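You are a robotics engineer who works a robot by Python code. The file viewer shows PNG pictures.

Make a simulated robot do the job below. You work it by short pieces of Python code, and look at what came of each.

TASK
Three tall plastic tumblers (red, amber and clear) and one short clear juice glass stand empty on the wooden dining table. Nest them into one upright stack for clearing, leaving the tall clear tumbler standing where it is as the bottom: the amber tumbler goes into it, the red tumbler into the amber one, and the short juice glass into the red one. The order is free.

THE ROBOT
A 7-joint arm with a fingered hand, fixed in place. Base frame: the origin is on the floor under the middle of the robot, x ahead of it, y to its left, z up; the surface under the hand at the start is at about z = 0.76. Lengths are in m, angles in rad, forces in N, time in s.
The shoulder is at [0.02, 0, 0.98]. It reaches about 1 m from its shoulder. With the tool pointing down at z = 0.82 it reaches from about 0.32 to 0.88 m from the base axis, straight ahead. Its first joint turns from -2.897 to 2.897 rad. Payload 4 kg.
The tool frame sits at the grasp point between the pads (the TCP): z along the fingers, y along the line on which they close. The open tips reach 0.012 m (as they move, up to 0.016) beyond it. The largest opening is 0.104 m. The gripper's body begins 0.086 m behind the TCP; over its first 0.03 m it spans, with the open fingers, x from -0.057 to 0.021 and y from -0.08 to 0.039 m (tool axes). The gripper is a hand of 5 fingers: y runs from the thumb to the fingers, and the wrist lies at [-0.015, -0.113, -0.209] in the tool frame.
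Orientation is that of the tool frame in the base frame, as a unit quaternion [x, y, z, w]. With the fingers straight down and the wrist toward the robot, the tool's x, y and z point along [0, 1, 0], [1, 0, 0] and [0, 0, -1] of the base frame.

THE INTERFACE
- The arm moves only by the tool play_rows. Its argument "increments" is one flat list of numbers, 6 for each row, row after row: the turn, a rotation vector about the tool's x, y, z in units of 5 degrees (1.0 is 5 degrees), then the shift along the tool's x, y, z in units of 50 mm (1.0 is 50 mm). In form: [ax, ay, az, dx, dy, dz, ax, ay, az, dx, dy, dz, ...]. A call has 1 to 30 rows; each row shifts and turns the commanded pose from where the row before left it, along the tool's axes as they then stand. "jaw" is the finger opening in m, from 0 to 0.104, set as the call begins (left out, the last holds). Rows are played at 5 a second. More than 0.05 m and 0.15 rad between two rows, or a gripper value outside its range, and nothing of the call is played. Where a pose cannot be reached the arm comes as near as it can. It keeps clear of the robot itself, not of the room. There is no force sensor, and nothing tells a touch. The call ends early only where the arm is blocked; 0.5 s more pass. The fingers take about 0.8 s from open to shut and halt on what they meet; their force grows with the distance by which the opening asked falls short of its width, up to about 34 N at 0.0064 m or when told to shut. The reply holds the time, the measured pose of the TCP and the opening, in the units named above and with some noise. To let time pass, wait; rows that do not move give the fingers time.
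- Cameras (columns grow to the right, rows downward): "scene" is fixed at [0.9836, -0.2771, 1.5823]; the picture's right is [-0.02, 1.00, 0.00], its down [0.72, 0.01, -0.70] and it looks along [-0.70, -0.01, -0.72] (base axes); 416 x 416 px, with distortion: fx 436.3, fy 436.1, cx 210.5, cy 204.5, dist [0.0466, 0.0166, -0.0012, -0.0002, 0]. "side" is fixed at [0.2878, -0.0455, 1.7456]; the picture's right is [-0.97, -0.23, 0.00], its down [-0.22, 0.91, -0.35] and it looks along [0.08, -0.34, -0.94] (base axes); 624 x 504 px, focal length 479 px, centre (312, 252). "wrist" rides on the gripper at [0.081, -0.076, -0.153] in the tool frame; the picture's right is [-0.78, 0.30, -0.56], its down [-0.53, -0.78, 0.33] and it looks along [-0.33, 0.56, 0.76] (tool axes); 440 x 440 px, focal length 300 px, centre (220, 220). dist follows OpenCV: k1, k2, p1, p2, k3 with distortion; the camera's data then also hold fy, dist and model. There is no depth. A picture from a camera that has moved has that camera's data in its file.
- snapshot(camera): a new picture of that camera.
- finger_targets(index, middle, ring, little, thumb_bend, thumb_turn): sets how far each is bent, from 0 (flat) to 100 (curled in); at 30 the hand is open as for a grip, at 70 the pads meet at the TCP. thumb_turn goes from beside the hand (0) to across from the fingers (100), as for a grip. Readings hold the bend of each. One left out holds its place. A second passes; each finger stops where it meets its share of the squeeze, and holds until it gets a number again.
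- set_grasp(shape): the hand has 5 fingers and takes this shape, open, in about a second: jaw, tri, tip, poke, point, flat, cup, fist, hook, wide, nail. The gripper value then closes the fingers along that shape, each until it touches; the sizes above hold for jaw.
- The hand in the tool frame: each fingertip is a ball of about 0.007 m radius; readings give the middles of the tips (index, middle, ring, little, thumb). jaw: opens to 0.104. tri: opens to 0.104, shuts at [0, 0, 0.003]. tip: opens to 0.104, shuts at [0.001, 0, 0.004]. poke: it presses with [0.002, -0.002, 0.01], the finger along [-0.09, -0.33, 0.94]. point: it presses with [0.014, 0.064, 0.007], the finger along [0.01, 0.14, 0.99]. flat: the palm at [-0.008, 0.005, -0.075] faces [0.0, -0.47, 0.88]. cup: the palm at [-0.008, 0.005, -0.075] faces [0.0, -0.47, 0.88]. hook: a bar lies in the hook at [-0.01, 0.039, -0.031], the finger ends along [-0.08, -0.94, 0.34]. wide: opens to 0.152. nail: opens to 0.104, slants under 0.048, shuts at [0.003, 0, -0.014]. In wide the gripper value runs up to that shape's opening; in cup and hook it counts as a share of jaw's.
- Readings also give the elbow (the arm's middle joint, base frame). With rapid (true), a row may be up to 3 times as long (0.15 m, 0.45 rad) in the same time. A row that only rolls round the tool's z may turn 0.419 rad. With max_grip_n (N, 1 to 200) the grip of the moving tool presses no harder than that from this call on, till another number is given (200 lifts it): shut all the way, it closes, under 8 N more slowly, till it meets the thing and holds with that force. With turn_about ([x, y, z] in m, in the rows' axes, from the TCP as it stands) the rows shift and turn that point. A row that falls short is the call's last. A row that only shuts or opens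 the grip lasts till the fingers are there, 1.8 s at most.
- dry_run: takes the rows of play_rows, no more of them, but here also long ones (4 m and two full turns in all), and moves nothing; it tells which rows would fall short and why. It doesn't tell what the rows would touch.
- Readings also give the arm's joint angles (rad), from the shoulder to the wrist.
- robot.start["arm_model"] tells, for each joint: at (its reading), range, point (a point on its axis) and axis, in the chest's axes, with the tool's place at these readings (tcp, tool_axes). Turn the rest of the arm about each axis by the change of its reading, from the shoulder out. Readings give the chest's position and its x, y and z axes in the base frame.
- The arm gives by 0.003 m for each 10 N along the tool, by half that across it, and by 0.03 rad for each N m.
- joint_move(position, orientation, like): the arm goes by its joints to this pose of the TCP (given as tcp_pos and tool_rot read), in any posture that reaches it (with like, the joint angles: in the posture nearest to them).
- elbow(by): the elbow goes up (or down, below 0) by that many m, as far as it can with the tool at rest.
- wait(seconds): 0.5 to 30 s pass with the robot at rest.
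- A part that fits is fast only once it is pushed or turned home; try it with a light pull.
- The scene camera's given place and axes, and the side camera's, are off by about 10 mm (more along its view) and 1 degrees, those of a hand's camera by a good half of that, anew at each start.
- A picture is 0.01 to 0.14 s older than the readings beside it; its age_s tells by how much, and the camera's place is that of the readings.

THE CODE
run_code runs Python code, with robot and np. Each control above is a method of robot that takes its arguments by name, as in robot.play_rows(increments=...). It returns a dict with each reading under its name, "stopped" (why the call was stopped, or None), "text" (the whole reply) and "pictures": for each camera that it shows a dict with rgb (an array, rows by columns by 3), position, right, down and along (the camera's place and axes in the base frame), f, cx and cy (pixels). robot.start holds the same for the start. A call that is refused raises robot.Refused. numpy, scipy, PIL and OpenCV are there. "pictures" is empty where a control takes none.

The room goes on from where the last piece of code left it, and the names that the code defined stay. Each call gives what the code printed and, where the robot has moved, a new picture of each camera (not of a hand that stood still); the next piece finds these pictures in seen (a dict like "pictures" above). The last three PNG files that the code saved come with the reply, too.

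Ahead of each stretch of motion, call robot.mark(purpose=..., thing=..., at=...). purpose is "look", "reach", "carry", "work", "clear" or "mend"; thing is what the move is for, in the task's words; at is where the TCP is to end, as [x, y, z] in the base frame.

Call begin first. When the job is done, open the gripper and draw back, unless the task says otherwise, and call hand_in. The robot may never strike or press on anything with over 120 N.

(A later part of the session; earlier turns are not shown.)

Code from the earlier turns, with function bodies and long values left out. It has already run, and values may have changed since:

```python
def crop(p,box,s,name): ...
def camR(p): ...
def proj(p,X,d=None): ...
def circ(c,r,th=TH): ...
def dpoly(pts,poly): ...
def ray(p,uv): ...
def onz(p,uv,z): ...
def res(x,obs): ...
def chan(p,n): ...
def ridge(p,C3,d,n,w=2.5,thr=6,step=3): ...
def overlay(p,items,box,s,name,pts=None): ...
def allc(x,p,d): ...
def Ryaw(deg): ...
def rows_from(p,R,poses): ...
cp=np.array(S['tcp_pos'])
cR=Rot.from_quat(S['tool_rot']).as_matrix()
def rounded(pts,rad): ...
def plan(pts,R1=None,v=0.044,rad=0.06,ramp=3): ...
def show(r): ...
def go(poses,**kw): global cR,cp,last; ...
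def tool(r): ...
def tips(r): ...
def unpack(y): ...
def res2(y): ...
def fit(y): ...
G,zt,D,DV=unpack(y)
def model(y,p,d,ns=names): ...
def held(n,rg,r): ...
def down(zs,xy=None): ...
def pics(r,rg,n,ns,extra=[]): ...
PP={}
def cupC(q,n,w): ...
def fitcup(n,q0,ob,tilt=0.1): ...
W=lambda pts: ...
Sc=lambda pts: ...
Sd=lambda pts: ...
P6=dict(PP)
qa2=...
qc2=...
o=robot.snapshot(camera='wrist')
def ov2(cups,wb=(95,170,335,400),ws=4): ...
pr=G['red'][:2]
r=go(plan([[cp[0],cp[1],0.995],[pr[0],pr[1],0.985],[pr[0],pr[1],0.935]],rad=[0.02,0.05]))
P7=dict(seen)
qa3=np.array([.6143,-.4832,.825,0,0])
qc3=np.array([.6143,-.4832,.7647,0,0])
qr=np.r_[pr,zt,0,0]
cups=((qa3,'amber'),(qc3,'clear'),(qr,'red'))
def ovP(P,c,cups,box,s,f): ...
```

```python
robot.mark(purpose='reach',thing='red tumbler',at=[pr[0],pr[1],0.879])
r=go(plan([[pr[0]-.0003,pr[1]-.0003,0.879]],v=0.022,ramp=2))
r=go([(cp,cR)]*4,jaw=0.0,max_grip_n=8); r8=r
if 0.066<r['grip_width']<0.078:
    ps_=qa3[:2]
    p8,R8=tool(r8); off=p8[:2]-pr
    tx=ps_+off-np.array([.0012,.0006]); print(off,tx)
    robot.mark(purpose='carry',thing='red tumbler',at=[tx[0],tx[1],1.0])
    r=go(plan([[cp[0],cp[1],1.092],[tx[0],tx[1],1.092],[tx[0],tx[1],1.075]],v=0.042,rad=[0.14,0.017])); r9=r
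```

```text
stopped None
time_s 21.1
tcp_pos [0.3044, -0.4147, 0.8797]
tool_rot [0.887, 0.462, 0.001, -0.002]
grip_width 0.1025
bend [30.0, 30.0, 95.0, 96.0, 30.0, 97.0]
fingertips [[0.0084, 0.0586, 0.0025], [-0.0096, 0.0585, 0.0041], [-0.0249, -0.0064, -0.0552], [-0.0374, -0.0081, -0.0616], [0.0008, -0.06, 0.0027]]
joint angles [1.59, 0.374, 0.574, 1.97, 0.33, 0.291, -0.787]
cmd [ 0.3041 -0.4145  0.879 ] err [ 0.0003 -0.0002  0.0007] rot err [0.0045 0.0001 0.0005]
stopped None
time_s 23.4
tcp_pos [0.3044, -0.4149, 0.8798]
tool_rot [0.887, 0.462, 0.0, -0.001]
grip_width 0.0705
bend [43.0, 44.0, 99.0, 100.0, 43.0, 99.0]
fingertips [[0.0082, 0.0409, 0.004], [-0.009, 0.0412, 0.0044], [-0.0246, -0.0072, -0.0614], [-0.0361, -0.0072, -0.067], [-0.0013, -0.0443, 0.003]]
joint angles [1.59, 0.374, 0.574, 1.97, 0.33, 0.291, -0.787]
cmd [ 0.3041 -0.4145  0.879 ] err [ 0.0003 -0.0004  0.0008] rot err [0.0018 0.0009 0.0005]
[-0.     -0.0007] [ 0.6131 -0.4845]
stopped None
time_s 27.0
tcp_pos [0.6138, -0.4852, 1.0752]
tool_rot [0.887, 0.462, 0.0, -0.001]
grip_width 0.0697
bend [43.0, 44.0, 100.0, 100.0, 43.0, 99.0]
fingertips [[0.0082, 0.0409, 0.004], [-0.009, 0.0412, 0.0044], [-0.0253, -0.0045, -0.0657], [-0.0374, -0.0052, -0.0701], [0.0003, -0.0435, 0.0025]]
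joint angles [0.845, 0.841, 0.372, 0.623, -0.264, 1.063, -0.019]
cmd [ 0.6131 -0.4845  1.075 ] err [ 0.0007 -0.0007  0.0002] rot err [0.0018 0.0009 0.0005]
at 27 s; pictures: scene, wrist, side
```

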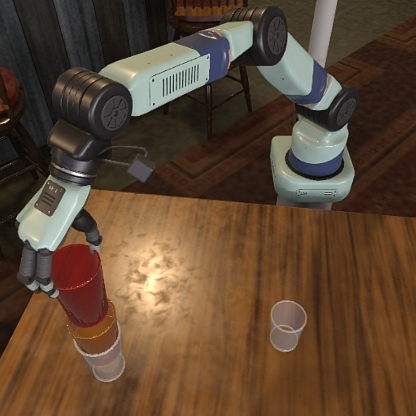

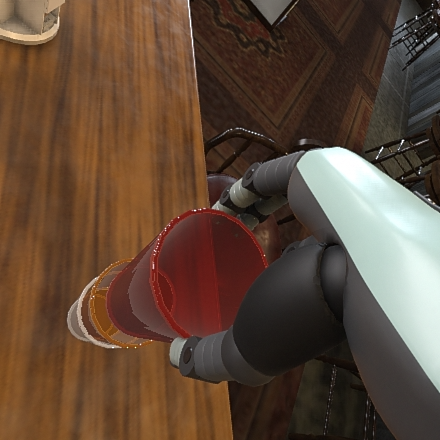

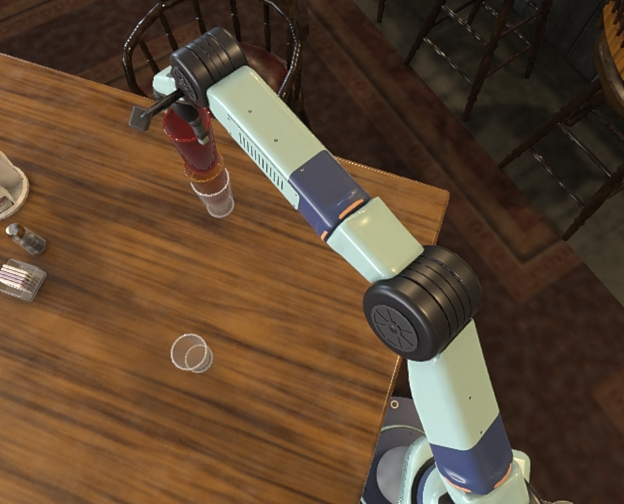

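```python
P9=dict(seen)
H=held('red',r8,r9); print(H[0][:-1].mean(0),H[1][:-1].mean(0))
b=H[1][:-1].mean(0); qr=np.array([b[0],b[1],b[2]-.001,0,0])
cups=((qa3,'amber'),(qc3,'clear'),(qr,'red'))
ovP(P9,'wrist',cups,(60,195,280,375),5,'a.png'); ovP(P9,'scene',cups,(30,230,140,390),7,'b.png'); ovP(P9,'side',cups,(150,95,250,225),8,'c.png')
```

```text
[ 0.6138 -0.4845  1.0807] [ 0.6138 -0.4845  0.9611]
at 27 s; pictures: a.png, b.png, c.png
```

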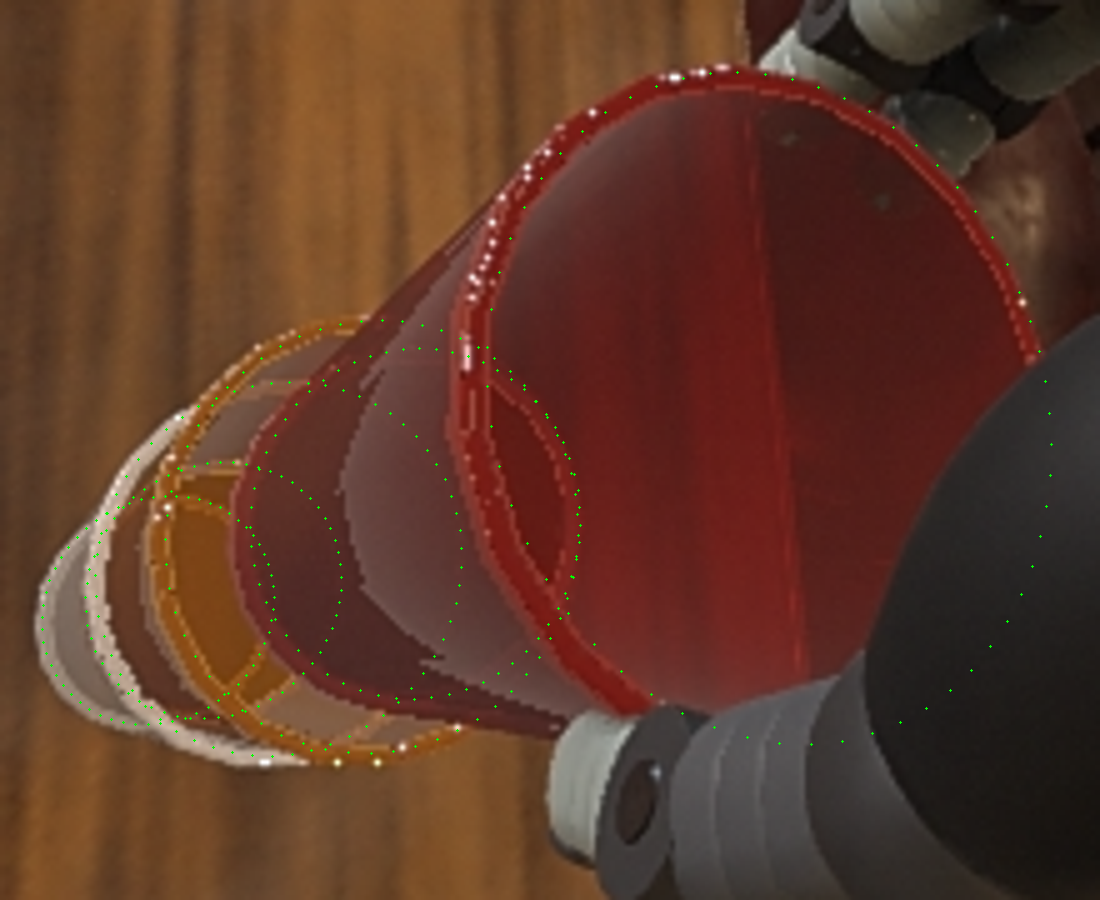

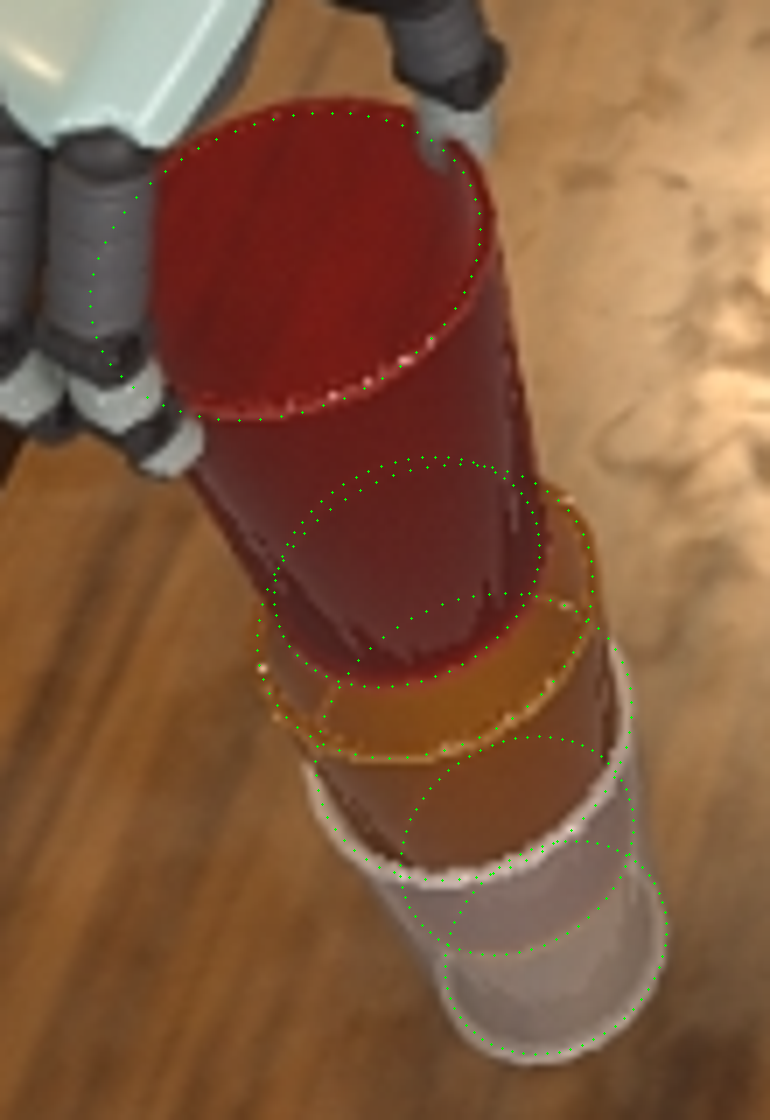

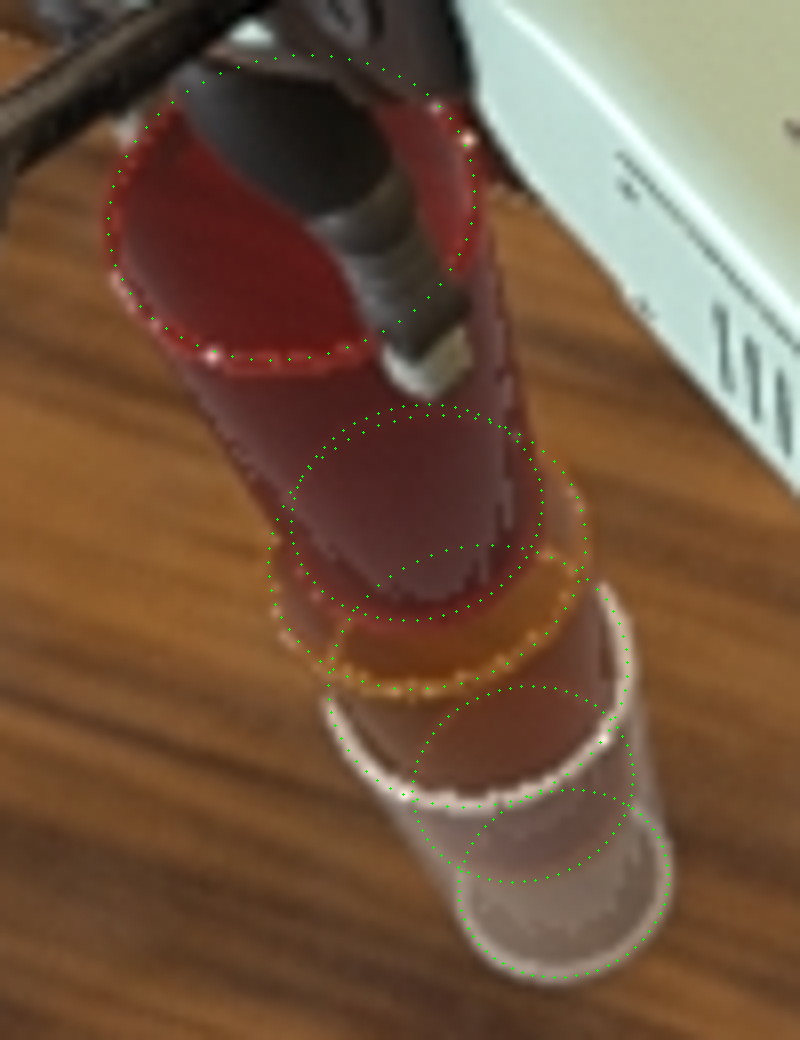

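```python
r=go(down([1.066,1.051,1.035,1.022,1.012,1.006,1.002,0.9995],xy=[0.6130,-0.4848])); r10=r
H=held('red',r8,r10); b=H[1][:-1].mean(0); print(b); qr=np.array([.6143,-.4832,.885,0,0])
ov2(((qa3,'amber'),(qc3,'clear'),(qr,'red')),wb=(70,180,300,390),ws=5)
```

```text
stopped None
time_s 29.0
tcp_pos [0.614, -0.4851, 1.0018]
tool_rot [0.887, 0.462, 0.001, 0.0]
grip_width 0.0697
bend [43.0, 44.0, 100.0, 100.0, 43.0, 99.0]
fingertips [[0.0082, 0.0409, 0.004], [-0.009, 0.0412, 0.0044], [-0.0253, -0.0045, -0.0657], [-0.0374, -0.0052, -0.0701], [-0.0002, -0.0442, 0.0031]]
joint angles [0.885, 0.838, 0.389, 0.836, -0.293, 0.862, 0.014]
cmd [ 0.613  -0.4848  0.9995] err [ 0.001  -0.0003  0.0023] rot err [ 0.0009 -0.0018  0.0005]
[ 0.6143 -0.4845  0.8877]
at 29 s; pictures: scene, wrist, side, a.png, b.png, c.png
```

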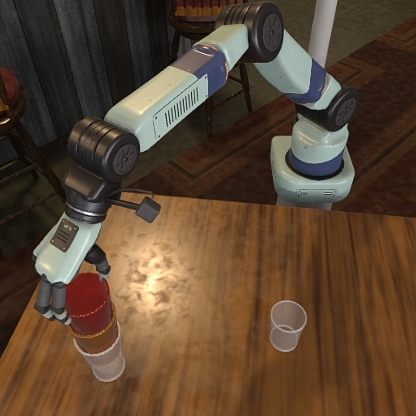

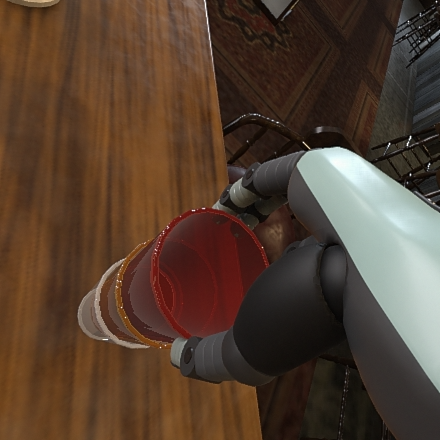

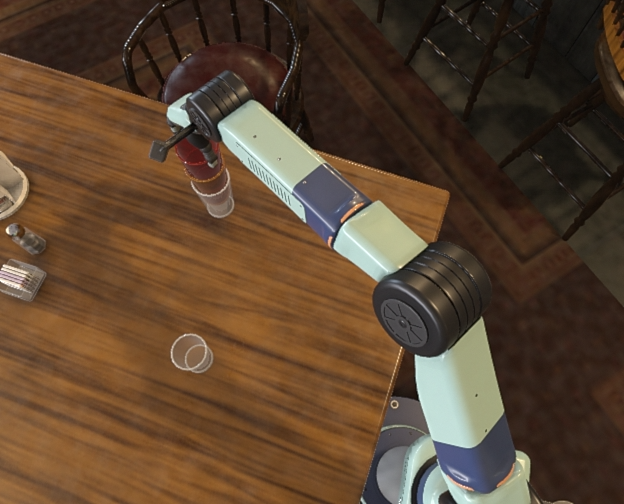

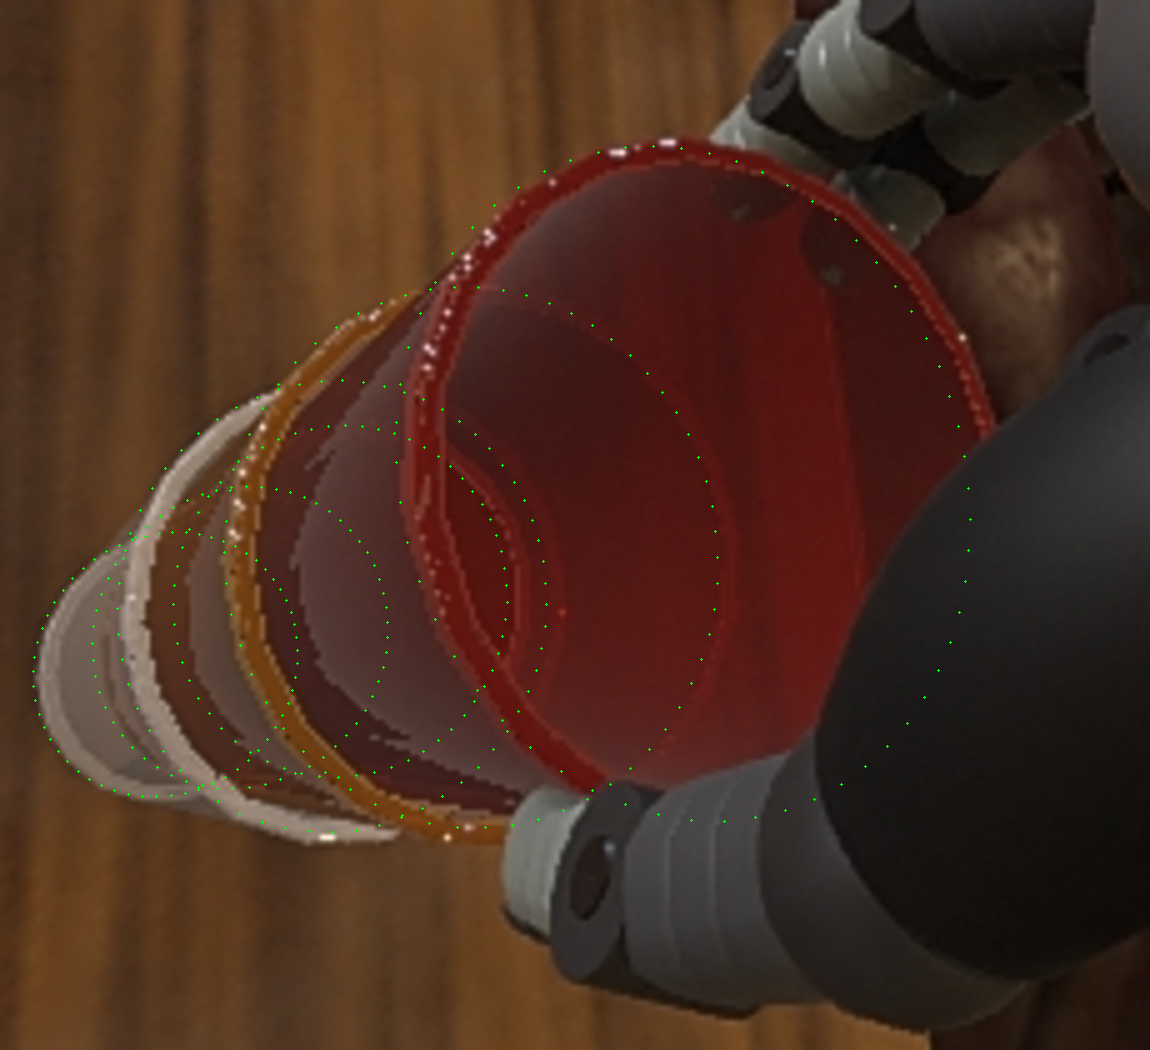

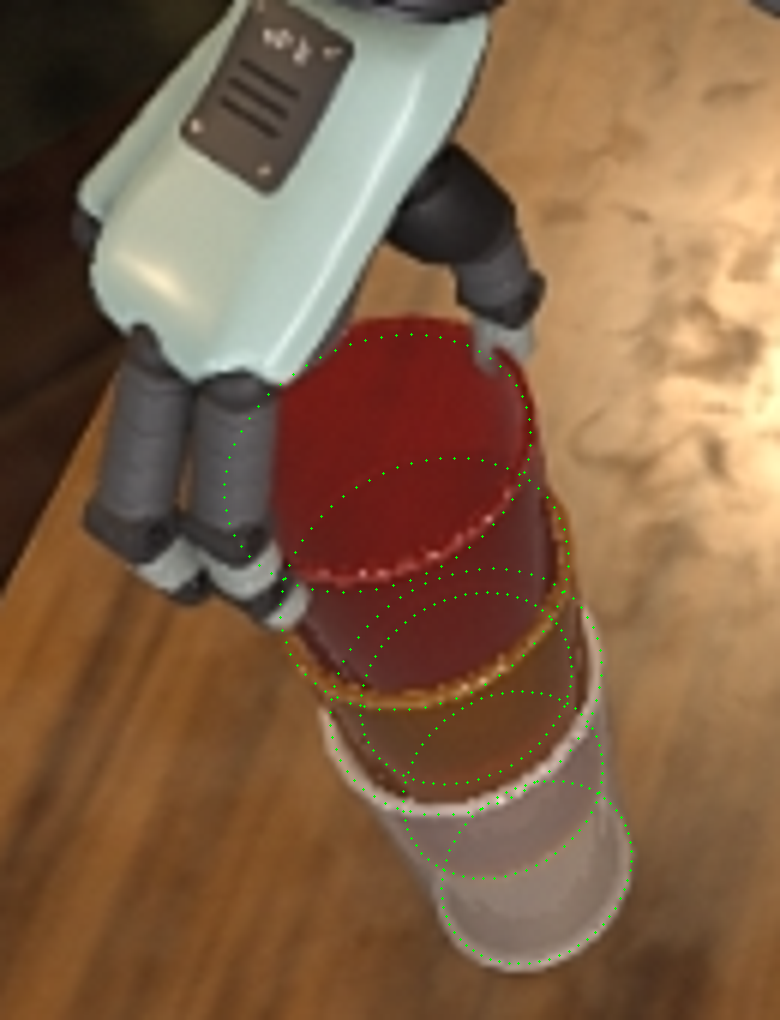

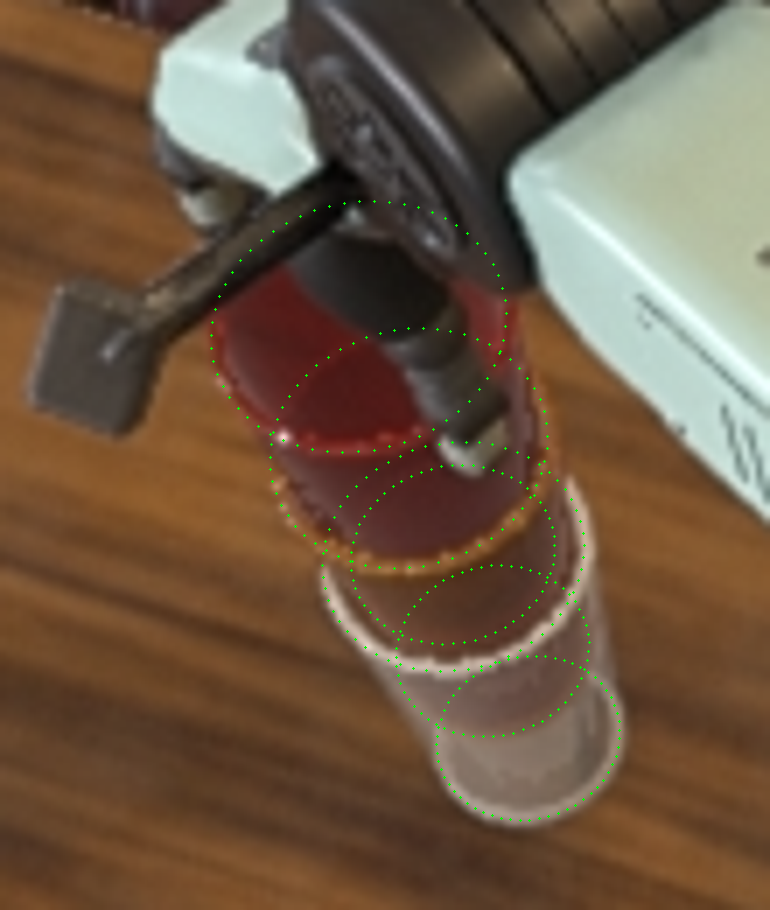

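```python
robot.mark(purpose='clear',thing='red tumbler',at=[cp[0],cp[1],1.04])
r=go(down([0.9995,1.0005,1.002,1.006,1.015,1.028,1.04]),jaw=0.104)
pj=G['juice'][:2]
robot.mark(purpose='reach',thing='short juice glass',at=[pj[0],pj[1],0.846])
r=go(plan([[cp[0]-.004,cp[1]+.022,1.052],[0.59,-0.35,1.05],[pj[0],pj[1],0.96],[pj[0],pj[1],0.895]],rad=[0.012,0.06,0.06])); r11=r
```

```text
stopped None
time_s 32.1
tcp_pos [0.6114, -0.4837, 1.0405]
tool_rot [0.887, 0.462, 0.0, -0.001]
grip_width 0.1038
bend [30.0, 30.0, 95.0, 96.0, 30.0, 97.0]
fingertips [[0.0092, 0.0595, 0.0032], [-0.0088, 0.0589, 0.0036], [-0.0252, -0.0071, -0.0561], [-0.0366, -0.0084, -0.0617], [-0.0004, -0.0597, 0.0017]]
joint angles [0.873, 0.826, 0.391, 0.754, -0.281, 0.956, 0.0]
cmd [ 0.613  -0.4848  1.04  ] err [-0.0016  0.0011  0.0005] rot err [0.0018 0.0009 0.0005]
stopped None
time_s 35.2
tcp_pos [0.5553, -0.1379, 0.8956]
tool_rot [0.887, 0.462, 0.0, -0.001]
grip_width 0.1037
bend [30.0, 30.0, 95.0, 96.0, 30.0, 97.0]
fingertips [[0.0092, 0.0595, 0.0032], [-0.0088, 0.0589, 0.0036], [-0.0252, -0.0071, -0.0561], [-0.0366, -0.0084, -0.0617], [-0.0004, -0.0597, 0.0017]]
joint angles [0.318, 0.379, 0.147, 1.843, -0.775, 0.429, 1.049]
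cmd [ 0.554  -0.1395  0.895 ] err [0.0013 0.0016 0.0006] rot err [0.0018 0.0009 0.0005]
at 35 s; pictures: scene, wrist, side
```

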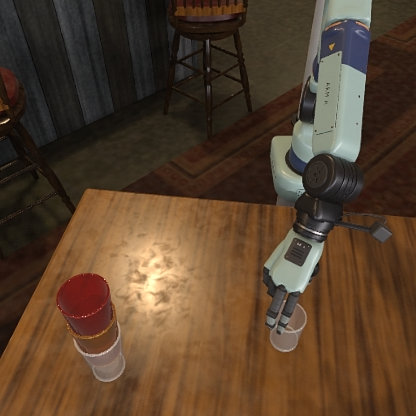

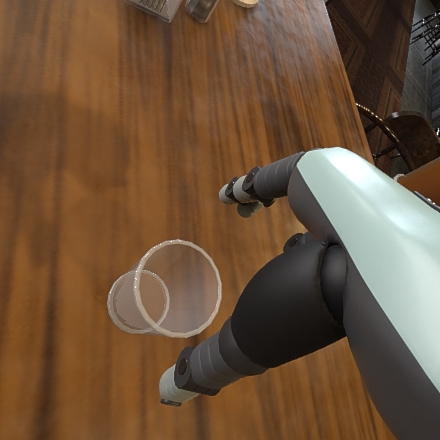

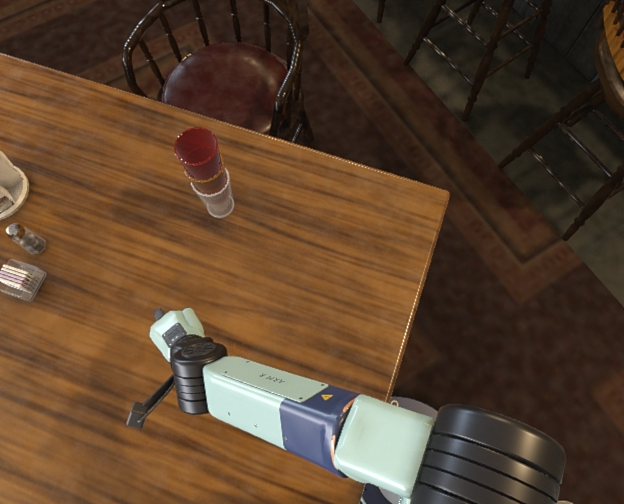

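```python
P11=dict(seen)
qj=np.r_[pj,zt,0,0]
cups=((qa3,'amber'),(qc3,'clear'),(qr,'red'))
ovP(P11,'wrist',((qj,'juice'),),(95,225,235,350),8,'a.png'); ovP(P11,'scene',cups,(45,260,140,390),8,'b.png'); ovP(P11,'side',cups,(165,115,250,225),9,'c.png')
```

```text
at 35 s; pictures: a.png, b.png, c.png
```

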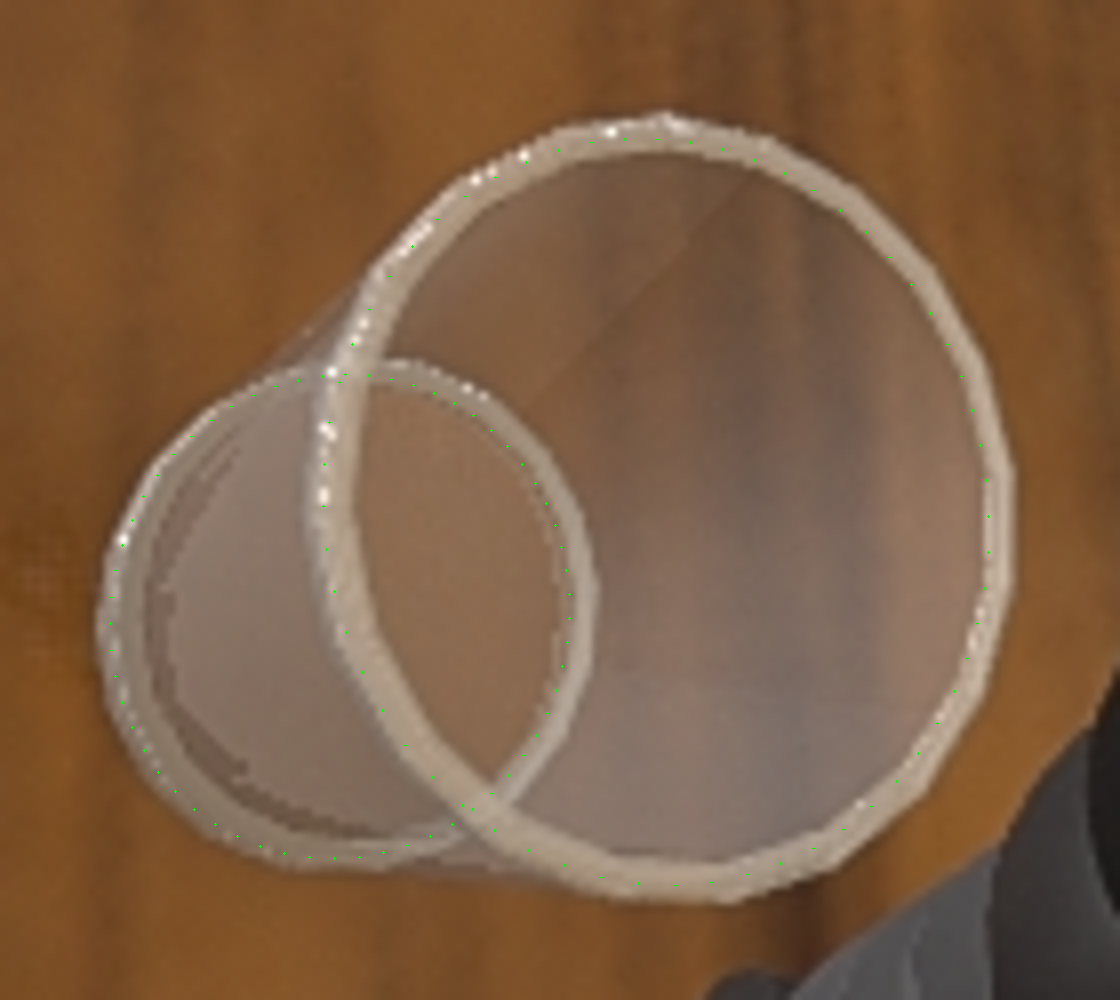

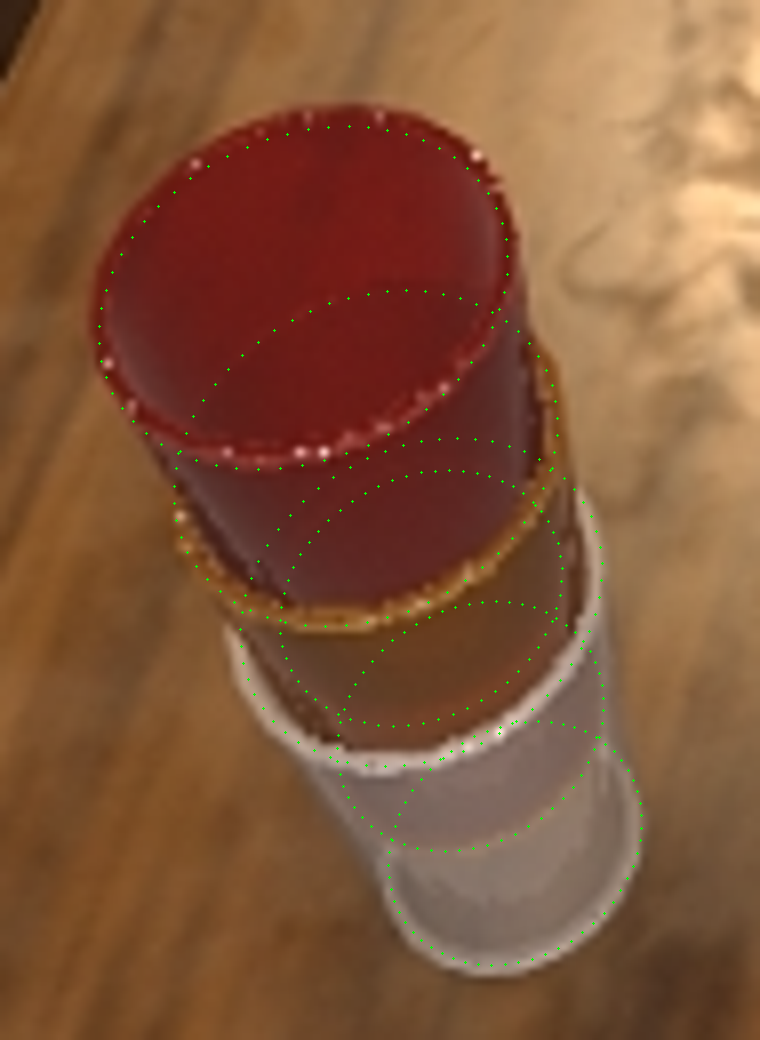

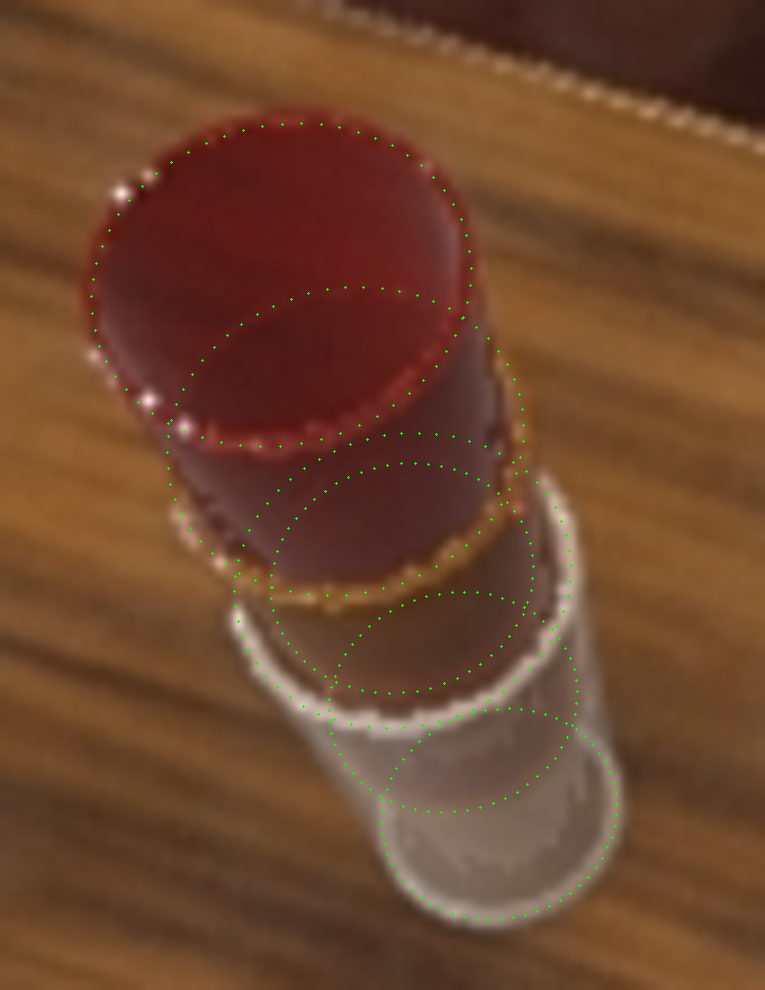

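```python
print(robot.dry_run(increments=rows_from(cp,cR,[([.554,-.14,1.0],cR),([.58,-.3,1.12],cR),([.6135,-.483,1.12],cR),([.6135,-.483,1.03],cR)]))['text'])
robot.mark(purpose='reach',thing='short juice glass',at=[pj[0],pj[1],0.846])
r=go(plan([[pj[0]-.0005,pj[1]-.0012,0.8455]],v=0.02,ramp=2))
r=go([(cp,cR)]*4,jaw=0.0,max_grip_n=8); r12=r
p=robot.snapshot(camera='wrist')['pictures']['wrist']; P12={'wrist':p}
ovP(P12,'wrist',((qj,'juice'),),(105,185,305,385),5,'a.png')
```

```text
every row is in reach
fingertips at the last pose, as now bent (base frame): [[0.668, -0.509, 1.027], [0.658, -0.523, 1.026], [0.594, -0.499, 1.086], [0.587, -0.508, 1.092], [0.565, -0.448, 1.028]]
stopped None
time_s 36.6
tcp_pos [0.554, -0.1407, 0.8449]
tool_rot [0.887, 0.462, 0.0, -0.001]
grip_width 0.1037
bend [30.0, 30.0, 95.0, 96.0, 30.0, 97.0]
fingertips [[0.0092, 0.0595, 0.0032], [-0.0088, 0.0589, 0.0036], [-0.0252, -0.0071, -0.0561], [-0.0366, -0.0084, -0.0617], [-0.0004, -0.0597, 0.0017]]
joint angles [0.232, 0.461, 0.038, 1.881, -0.937, 0.319, 1.239]
cmd [ 0.5535 -0.1407  0.8455] err [ 0.0005 -0.     -0.0006] rot err [0.0018 0.0009 0.0005]
stopped None
time_s 39.2
tcp_pos [0.5538, -0.1408, 0.8448]
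tool_rot [0.887, 0.462, 0.0, -0.001]
grip_width 0.0596
bend [45.0, 46.0, 100.0, 100.0, 48.0, 100.0]
fingertips [[0.009, 0.0385, 0.0041], [-0.0091, 0.0379, 0.0044], [-0.025, -0.0067, -0.0631], [-0.0351, -0.0067, -0.0675], [0.0, -0.036, 0.0031]]
joint angles [0.232, 0.461, 0.037, 1.881, -0.937, 0.318, 1.239]
cmd [ 0.5535 -0.1407  0.8455] err [ 0.0003 -0.0001 -0.0007] rot err [0.0018 0.0009 0.0005]
at 39 s; pictures: scene, wrist, side, a.png
```

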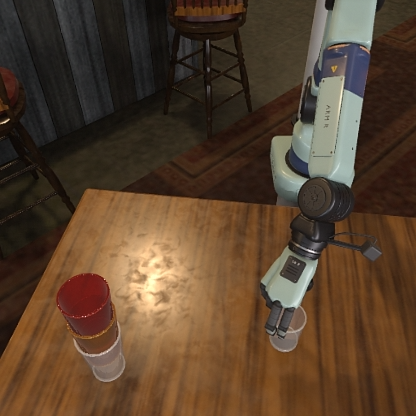

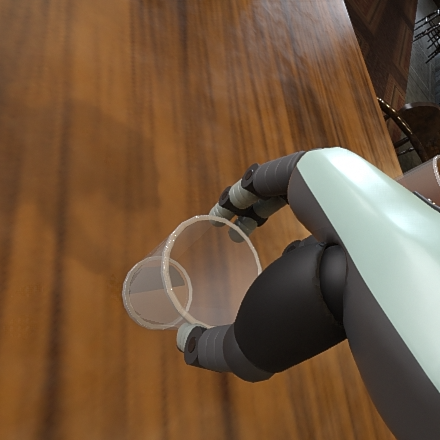

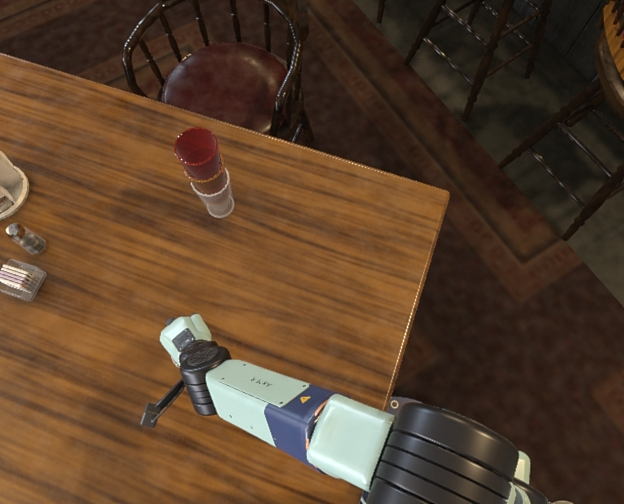

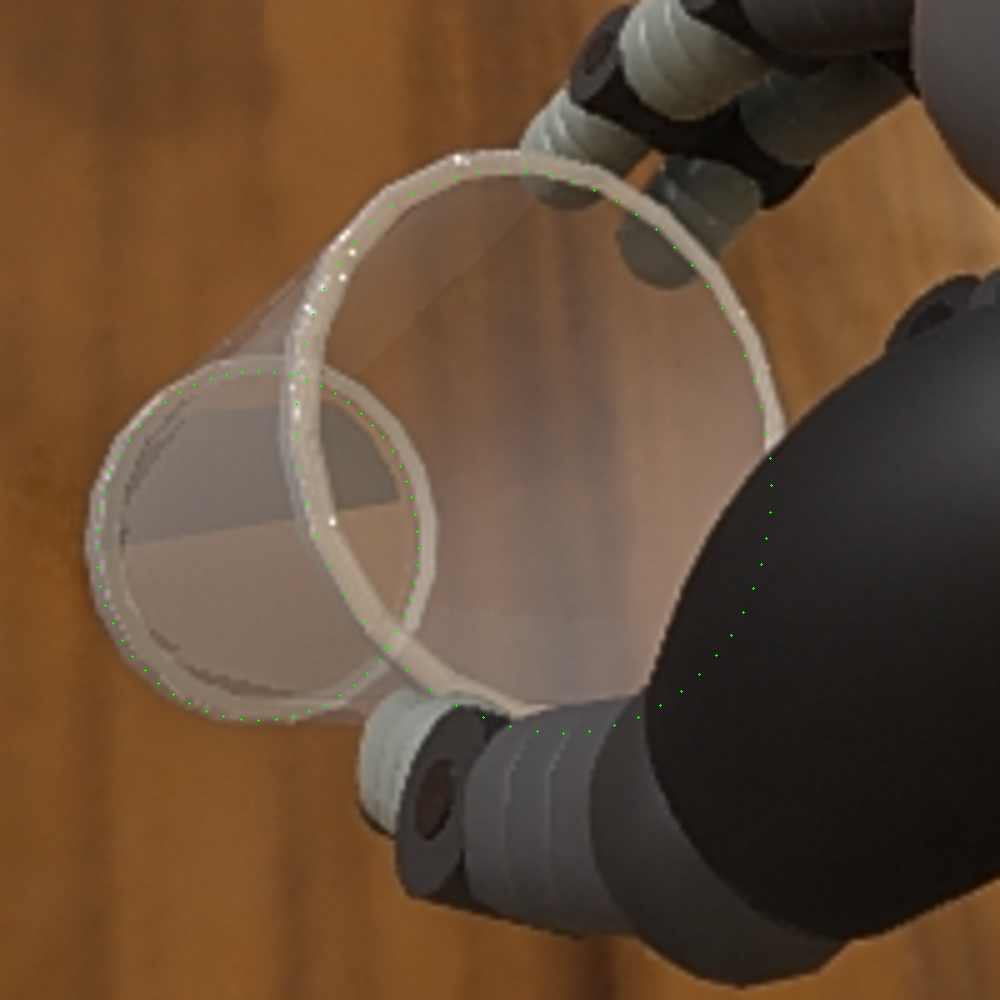

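```python
tx=np.array([0.6118,-0.4838])
robot.mark(purpose='carry',thing='short juice glass',at=[tx[0],tx[1],1.023])
r=go(plan([[cp[0],cp[1],0.98],[0.58,-0.29,1.118],[tx[0],tx[1],1.118],[tx[0],tx[1],1.103]],v=0.04,rad=[0.08,0.07,0.015])); r13=r
H=held('juice',r12,r13); b=H[1][:-1].mean(0); print(b); qj=np.array([b[0]+.001,b[1],b[2]-.001,0,0])
qr=np.array([.6135,-.483,.887,0,0])
for c,box,s,f in(('wrist',(65,195,285,375),5,'a.png'),('scene',(20,210,140,390),6,'b.png'),('side',(145,85,250,225),7,'c.png')):
    PP[c]=robot.snapshot(camera=c)['pictures'][c]; ovP(PP,c,((qr,'red'),(qj,'juice')),box,s,f)
```

```text
stopped None
time_s 42.9
tcp_pos [0.6113, -0.4827, 1.1028]
tool_rot [0.887, 0.462, 0.0, -0.001]
grip_width 0.0593
bend [45.0, 47.0, 100.0, 100.0, 48.0, 99.0]
fingertips [[0.009, 0.0385, 0.0041], [-0.0091, 0.0379, 0.0044], [-0.0247, -0.004, -0.0657], [-0.0364, -0.0054, -0.0698], [0.0004, -0.0363, 0.0034]]
joint angles [0.817, 0.845, 0.328, 0.532, -0.223, 1.143, -0.04]
cmd [ 0.6118 -0.4838  1.103 ] err [-0.0005  0.0011 -0.0002] rot err [0.0018 0.0009 0.0005]
[ 0.6115 -0.4814  1.0237]
at 43 s; pictures: scene, wrist, side, a.png, b.png, c.png
```

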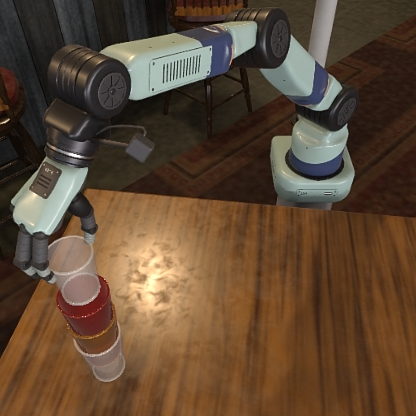

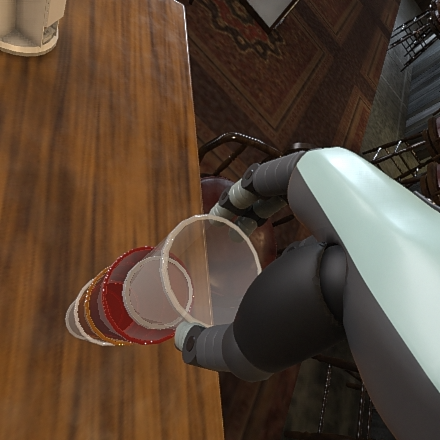

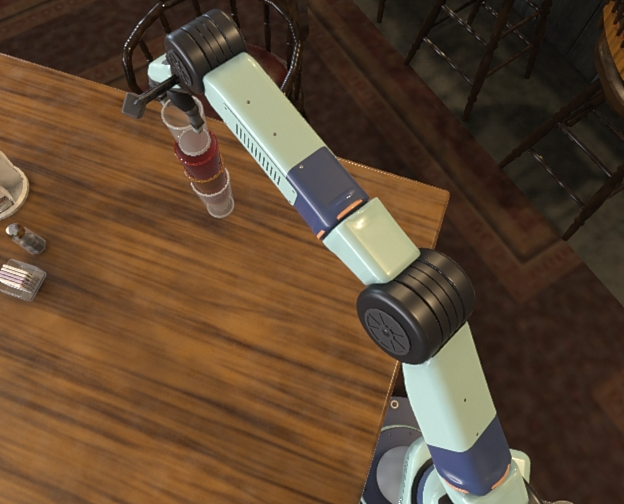

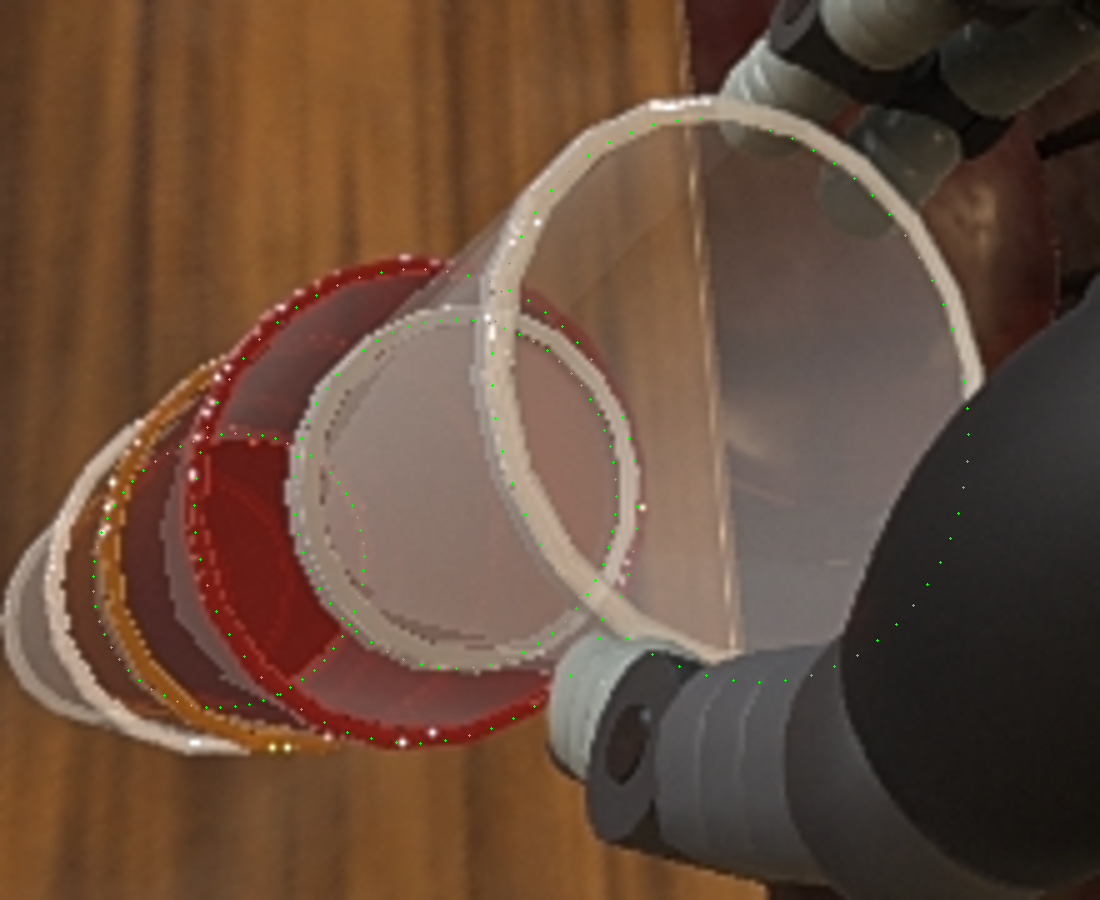

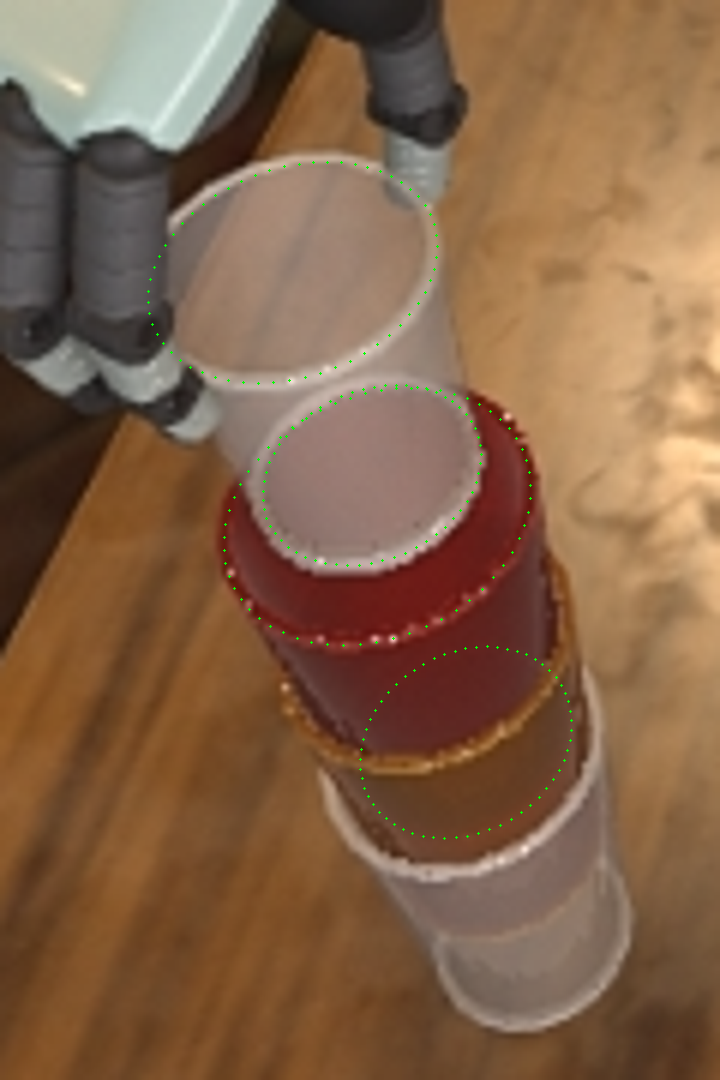

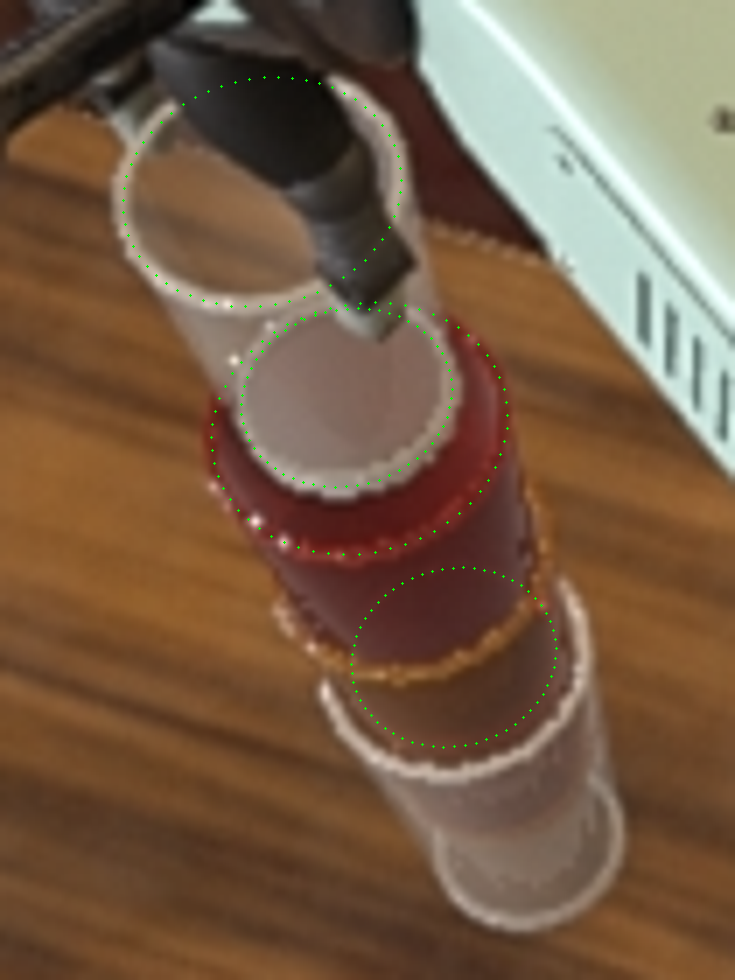

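```python
r=go(down([1.094,1.079,1.063,1.049,1.038,1.031,1.027,1.0245],xy=[0.6121,-0.4844])); r14=r
H=held('juice',r12,r14); b=H[1][:-1].mean(0); print(b); qj=np.array([b[0]+.0013,b[1]-.0005,b[2]-.001,0,0])
qr=np.array([.614,-.4833,.8873,0,0])
for c,box,s,f in(('wrist',(85,185,305,385),5,'a.png'),('scene',(20,230,140,390),6,'b.png'),('side',(145,85,250,225),7,'c.png')):
    PP[c]=robot.snapshot(camera=c)['pictures'][c]; ovP(PP,c,((qr,'red'),(qj,'juice')),box,s,f)
```

```text
stopped None
time_s 45.0
tcp_pos [0.6139, -0.4836, 1.0238]
tool_rot [0.887, 0.462, 0.0, -0.001]
grip_width 0.0595
bend [45.0, 47.0, 100.0, 100.0, 48.0, 100.0]
fingertips [[0.009, 0.0385, 0.0041], [-0.0091, 0.0379, 0.0044], [-0.0247, -0.004, -0.0657], [-0.0364, -0.0054, -0.0698], [0.0, -0.0362, 0.0036]]
joint angles [0.866, 0.824, 0.356, 0.792, -0.253, 0.915, -0.005]
cmd [ 0.6121 -0.4844  1.0245] err [ 0.0018  0.0008 -0.0007] rot err [0.0018 0.0009 0.0005]
[ 0.6141 -0.4823  0.9447]
at 45 s; pictures: scene, wrist, side, a.png, b.png, c.png
```

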